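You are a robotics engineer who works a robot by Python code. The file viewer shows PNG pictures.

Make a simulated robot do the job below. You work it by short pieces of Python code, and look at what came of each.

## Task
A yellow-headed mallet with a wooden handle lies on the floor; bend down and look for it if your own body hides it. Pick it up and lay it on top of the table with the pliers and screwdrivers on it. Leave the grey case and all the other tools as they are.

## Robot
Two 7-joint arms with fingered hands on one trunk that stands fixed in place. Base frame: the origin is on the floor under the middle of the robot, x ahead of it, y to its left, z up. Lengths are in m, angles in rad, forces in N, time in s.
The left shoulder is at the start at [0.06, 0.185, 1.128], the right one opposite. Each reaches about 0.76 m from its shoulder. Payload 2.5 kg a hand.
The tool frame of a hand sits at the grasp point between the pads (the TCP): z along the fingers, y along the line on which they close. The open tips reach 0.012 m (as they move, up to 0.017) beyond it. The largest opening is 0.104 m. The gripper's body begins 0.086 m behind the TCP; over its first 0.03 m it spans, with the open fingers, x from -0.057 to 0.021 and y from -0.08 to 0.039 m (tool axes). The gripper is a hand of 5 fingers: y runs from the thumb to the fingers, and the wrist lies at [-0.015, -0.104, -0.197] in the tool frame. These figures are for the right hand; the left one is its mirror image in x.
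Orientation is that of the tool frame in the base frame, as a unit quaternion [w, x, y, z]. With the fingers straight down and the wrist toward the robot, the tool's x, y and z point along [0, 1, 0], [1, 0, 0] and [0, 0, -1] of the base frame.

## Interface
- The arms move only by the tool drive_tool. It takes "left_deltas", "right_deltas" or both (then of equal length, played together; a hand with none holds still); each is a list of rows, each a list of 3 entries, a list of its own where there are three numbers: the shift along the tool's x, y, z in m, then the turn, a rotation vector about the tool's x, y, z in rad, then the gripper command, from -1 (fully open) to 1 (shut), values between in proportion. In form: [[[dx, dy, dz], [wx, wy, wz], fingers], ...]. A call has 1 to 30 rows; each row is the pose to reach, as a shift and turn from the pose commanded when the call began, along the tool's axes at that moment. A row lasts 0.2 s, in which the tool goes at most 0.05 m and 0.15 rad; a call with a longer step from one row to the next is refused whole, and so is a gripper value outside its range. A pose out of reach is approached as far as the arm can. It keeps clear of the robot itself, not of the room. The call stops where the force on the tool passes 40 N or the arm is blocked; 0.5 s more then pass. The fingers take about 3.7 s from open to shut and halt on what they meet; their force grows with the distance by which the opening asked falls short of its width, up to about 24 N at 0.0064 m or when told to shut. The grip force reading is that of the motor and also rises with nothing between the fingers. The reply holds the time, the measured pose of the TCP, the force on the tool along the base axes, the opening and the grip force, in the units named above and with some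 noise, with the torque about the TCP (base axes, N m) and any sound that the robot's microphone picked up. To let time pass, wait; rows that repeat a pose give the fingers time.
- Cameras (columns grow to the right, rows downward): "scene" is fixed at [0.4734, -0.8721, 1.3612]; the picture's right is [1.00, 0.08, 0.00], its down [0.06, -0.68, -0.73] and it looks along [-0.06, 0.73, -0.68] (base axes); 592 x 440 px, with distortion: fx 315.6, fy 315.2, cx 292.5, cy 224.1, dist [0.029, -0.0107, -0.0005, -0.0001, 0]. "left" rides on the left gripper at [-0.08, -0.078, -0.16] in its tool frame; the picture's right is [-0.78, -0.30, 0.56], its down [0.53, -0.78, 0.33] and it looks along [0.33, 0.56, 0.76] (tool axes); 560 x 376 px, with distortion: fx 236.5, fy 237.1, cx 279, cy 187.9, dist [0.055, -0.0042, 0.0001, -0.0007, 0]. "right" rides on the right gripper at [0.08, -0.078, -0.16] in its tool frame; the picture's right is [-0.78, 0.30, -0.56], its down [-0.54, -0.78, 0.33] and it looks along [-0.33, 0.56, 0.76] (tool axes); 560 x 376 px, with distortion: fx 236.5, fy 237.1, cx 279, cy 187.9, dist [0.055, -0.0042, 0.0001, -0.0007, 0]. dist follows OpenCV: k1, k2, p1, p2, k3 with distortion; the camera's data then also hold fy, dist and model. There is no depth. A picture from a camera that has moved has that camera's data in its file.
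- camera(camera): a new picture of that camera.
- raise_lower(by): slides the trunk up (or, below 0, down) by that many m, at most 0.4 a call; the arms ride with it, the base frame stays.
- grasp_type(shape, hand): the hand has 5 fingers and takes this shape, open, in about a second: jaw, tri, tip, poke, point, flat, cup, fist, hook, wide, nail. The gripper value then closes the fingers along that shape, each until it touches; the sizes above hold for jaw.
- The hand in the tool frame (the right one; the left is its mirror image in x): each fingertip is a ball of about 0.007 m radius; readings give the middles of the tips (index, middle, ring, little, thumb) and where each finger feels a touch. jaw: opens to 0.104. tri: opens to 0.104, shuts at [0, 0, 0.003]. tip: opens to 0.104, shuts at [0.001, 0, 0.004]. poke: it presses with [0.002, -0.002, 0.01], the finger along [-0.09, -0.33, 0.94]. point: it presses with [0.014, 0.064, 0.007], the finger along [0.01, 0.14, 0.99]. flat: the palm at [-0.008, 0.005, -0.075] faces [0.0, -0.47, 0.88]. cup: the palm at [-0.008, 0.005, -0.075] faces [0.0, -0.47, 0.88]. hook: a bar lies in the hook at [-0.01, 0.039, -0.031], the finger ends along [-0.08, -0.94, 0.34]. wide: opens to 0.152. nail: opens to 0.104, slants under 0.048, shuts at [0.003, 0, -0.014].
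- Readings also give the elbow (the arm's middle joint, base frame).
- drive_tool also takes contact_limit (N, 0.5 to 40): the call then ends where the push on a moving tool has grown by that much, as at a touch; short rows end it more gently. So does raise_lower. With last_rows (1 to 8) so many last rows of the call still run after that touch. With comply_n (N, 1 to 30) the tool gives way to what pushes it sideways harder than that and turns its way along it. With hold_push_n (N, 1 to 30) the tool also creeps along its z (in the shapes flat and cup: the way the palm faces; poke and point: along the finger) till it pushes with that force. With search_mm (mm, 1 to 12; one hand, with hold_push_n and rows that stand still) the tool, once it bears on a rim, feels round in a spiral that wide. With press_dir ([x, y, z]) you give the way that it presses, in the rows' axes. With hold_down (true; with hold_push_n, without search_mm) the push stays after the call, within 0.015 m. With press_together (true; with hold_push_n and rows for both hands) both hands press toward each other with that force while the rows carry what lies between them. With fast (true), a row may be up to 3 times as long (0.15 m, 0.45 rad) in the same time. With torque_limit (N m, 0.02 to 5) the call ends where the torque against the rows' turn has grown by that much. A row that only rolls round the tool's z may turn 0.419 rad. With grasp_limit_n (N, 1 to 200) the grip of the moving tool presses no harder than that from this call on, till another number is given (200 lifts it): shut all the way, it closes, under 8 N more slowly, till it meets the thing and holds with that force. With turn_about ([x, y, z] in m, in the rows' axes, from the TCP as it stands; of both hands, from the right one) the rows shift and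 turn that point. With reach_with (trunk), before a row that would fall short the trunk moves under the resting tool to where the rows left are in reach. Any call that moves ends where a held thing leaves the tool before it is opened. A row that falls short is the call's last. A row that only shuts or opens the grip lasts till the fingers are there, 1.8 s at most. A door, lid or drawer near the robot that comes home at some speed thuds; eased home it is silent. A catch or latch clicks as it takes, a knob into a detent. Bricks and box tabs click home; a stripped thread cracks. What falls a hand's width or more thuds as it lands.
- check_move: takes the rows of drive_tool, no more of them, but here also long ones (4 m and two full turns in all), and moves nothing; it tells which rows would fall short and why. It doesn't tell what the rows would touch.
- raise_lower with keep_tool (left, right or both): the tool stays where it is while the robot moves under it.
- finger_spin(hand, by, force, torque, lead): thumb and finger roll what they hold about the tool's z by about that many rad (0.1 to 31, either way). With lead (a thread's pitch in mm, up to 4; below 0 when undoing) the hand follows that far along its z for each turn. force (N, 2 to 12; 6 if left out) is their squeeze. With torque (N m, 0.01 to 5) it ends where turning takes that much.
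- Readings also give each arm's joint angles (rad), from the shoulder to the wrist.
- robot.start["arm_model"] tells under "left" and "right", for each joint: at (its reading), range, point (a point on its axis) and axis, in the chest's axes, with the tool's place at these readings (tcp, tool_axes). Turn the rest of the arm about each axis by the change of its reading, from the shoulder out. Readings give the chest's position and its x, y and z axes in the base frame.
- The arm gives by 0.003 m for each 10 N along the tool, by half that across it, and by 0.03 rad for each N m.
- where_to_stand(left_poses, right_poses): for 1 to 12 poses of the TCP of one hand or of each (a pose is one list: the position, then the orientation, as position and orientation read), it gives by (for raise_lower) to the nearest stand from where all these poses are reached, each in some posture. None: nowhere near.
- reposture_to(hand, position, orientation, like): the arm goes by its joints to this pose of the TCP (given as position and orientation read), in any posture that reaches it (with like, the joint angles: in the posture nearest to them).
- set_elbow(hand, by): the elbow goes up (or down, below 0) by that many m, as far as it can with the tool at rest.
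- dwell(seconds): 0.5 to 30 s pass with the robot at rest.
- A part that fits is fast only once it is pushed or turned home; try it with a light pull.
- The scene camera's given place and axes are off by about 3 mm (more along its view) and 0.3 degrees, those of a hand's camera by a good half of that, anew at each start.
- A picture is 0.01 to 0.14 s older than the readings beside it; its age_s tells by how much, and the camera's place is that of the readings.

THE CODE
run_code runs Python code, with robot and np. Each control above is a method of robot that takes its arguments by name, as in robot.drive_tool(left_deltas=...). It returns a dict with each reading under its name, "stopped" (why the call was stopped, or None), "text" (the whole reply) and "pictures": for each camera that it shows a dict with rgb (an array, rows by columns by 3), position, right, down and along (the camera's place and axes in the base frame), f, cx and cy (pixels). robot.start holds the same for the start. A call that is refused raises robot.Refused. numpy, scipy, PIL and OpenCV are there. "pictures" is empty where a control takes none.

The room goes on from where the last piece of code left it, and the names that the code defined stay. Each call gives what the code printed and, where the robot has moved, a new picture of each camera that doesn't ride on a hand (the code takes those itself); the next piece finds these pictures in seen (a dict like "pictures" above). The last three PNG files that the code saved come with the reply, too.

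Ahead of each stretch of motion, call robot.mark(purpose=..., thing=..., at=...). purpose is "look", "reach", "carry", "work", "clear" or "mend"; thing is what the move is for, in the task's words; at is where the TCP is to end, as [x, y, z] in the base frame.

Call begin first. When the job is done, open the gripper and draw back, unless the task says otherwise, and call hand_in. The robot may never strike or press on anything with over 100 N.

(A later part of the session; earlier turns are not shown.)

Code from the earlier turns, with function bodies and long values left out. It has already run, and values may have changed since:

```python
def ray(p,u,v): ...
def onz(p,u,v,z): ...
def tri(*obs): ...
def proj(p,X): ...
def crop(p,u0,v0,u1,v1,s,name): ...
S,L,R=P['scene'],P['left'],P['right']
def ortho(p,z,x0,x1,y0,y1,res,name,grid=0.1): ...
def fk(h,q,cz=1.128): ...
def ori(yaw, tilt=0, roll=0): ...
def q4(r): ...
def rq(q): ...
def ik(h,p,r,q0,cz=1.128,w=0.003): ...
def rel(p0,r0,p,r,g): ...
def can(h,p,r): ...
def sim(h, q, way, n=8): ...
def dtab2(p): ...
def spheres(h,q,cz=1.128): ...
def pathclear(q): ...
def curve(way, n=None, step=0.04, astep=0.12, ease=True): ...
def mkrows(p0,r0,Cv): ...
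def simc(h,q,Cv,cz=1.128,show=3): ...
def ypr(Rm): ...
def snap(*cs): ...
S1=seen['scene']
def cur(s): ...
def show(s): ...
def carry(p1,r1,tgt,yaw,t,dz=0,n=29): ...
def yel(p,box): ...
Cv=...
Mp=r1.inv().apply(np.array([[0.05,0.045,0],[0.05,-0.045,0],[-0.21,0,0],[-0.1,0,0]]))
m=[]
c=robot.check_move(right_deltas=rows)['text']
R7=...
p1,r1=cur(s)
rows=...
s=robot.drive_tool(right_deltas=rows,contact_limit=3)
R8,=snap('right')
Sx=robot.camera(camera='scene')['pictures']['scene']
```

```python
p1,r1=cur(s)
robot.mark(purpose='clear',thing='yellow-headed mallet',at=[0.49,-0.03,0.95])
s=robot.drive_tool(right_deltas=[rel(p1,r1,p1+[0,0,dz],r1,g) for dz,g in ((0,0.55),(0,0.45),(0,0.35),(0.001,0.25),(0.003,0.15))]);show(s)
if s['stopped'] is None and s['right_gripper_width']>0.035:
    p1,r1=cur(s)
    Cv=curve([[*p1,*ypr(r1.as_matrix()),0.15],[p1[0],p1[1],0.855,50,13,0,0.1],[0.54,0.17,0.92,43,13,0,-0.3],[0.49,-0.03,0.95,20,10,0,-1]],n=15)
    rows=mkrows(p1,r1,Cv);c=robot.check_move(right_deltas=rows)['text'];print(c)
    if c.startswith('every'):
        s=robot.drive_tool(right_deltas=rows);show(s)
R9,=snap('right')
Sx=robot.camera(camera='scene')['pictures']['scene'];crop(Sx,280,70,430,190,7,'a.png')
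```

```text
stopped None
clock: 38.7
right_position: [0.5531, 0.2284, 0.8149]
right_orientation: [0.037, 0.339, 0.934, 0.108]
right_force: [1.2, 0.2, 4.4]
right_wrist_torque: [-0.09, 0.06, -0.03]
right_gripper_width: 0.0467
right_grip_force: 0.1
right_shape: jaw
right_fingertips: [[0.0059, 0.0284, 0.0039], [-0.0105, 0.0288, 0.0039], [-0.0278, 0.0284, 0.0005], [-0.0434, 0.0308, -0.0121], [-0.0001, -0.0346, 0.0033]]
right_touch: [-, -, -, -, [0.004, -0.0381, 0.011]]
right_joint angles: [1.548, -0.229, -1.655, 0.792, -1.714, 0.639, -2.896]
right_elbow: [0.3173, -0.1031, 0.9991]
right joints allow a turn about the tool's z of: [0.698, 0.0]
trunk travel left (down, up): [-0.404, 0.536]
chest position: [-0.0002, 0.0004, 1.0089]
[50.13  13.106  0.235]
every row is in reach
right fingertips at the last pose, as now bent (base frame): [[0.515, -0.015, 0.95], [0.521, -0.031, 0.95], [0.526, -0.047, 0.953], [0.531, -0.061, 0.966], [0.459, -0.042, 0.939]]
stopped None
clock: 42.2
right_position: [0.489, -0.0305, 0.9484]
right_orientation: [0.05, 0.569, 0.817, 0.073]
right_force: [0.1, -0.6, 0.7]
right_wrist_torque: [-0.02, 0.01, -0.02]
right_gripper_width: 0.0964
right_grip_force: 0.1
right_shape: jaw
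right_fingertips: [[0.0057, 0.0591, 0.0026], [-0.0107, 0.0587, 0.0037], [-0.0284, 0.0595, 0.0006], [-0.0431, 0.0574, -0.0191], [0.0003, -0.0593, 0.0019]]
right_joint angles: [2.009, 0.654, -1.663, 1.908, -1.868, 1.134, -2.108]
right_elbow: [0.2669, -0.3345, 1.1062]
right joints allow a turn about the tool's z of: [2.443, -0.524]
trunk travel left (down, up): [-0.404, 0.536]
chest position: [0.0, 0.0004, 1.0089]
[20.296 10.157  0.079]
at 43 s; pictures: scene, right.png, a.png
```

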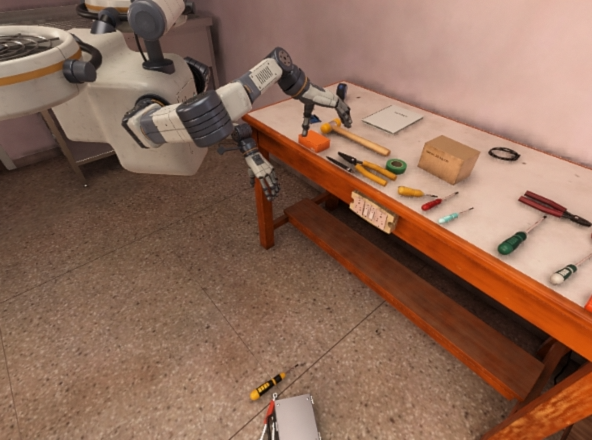

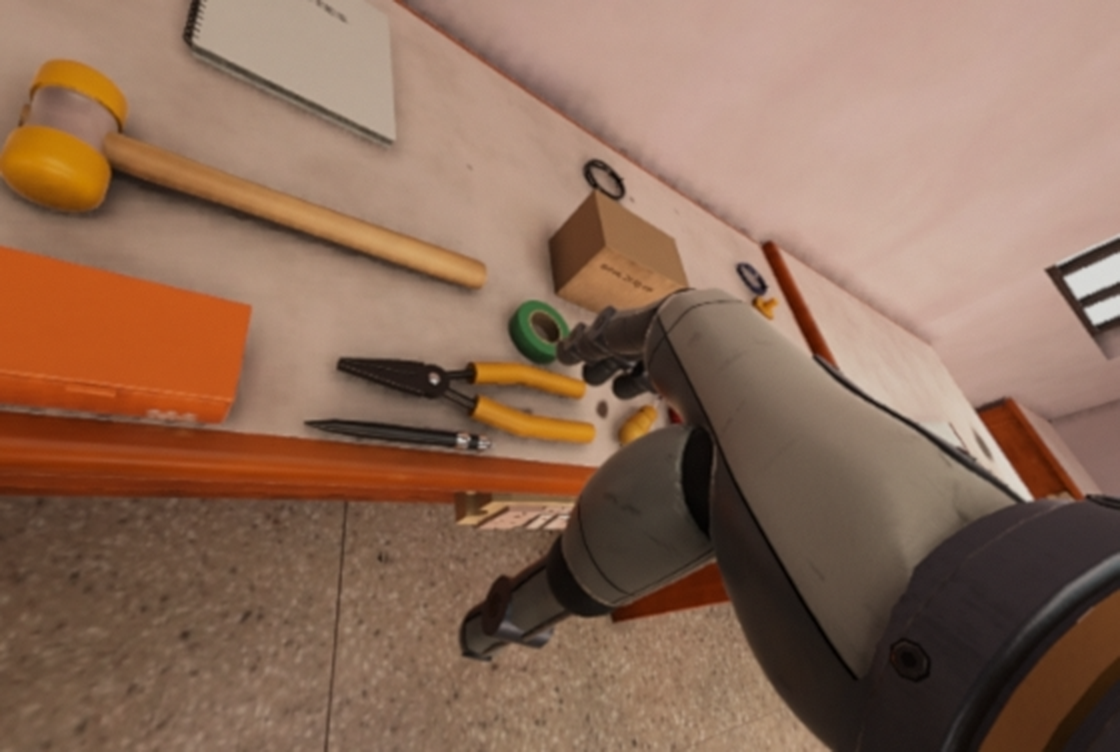

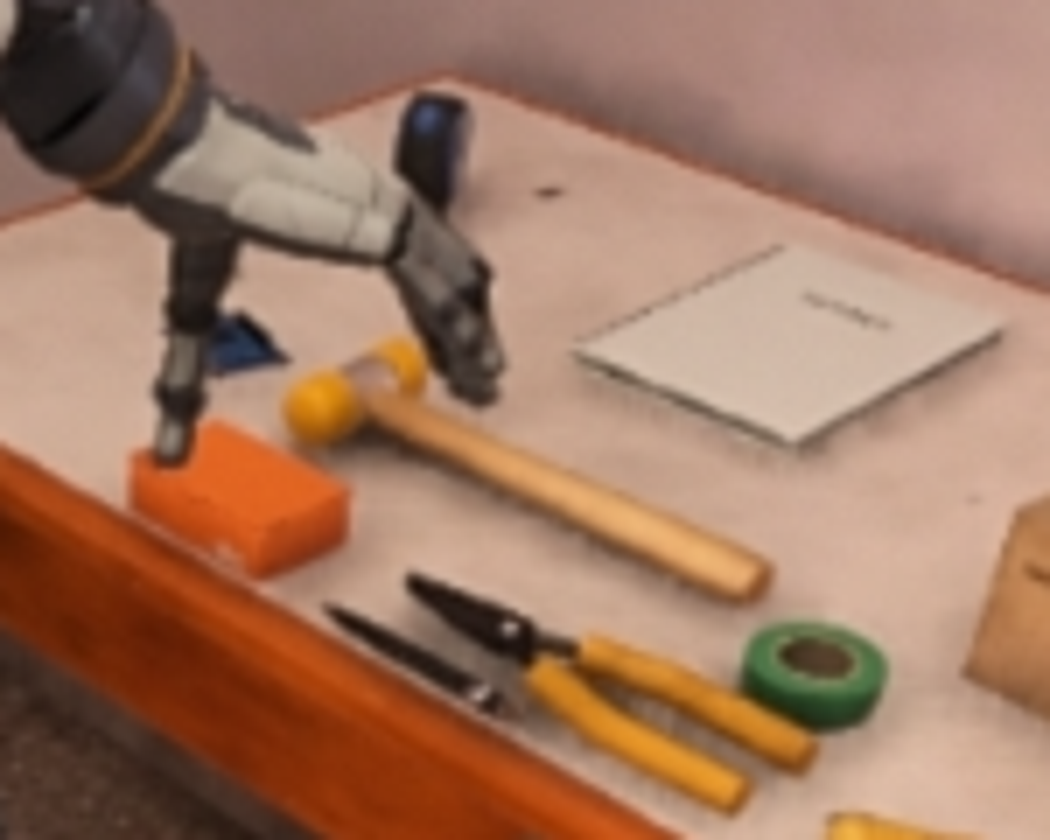

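Request:
hand_in()

```text
Handed in.
```

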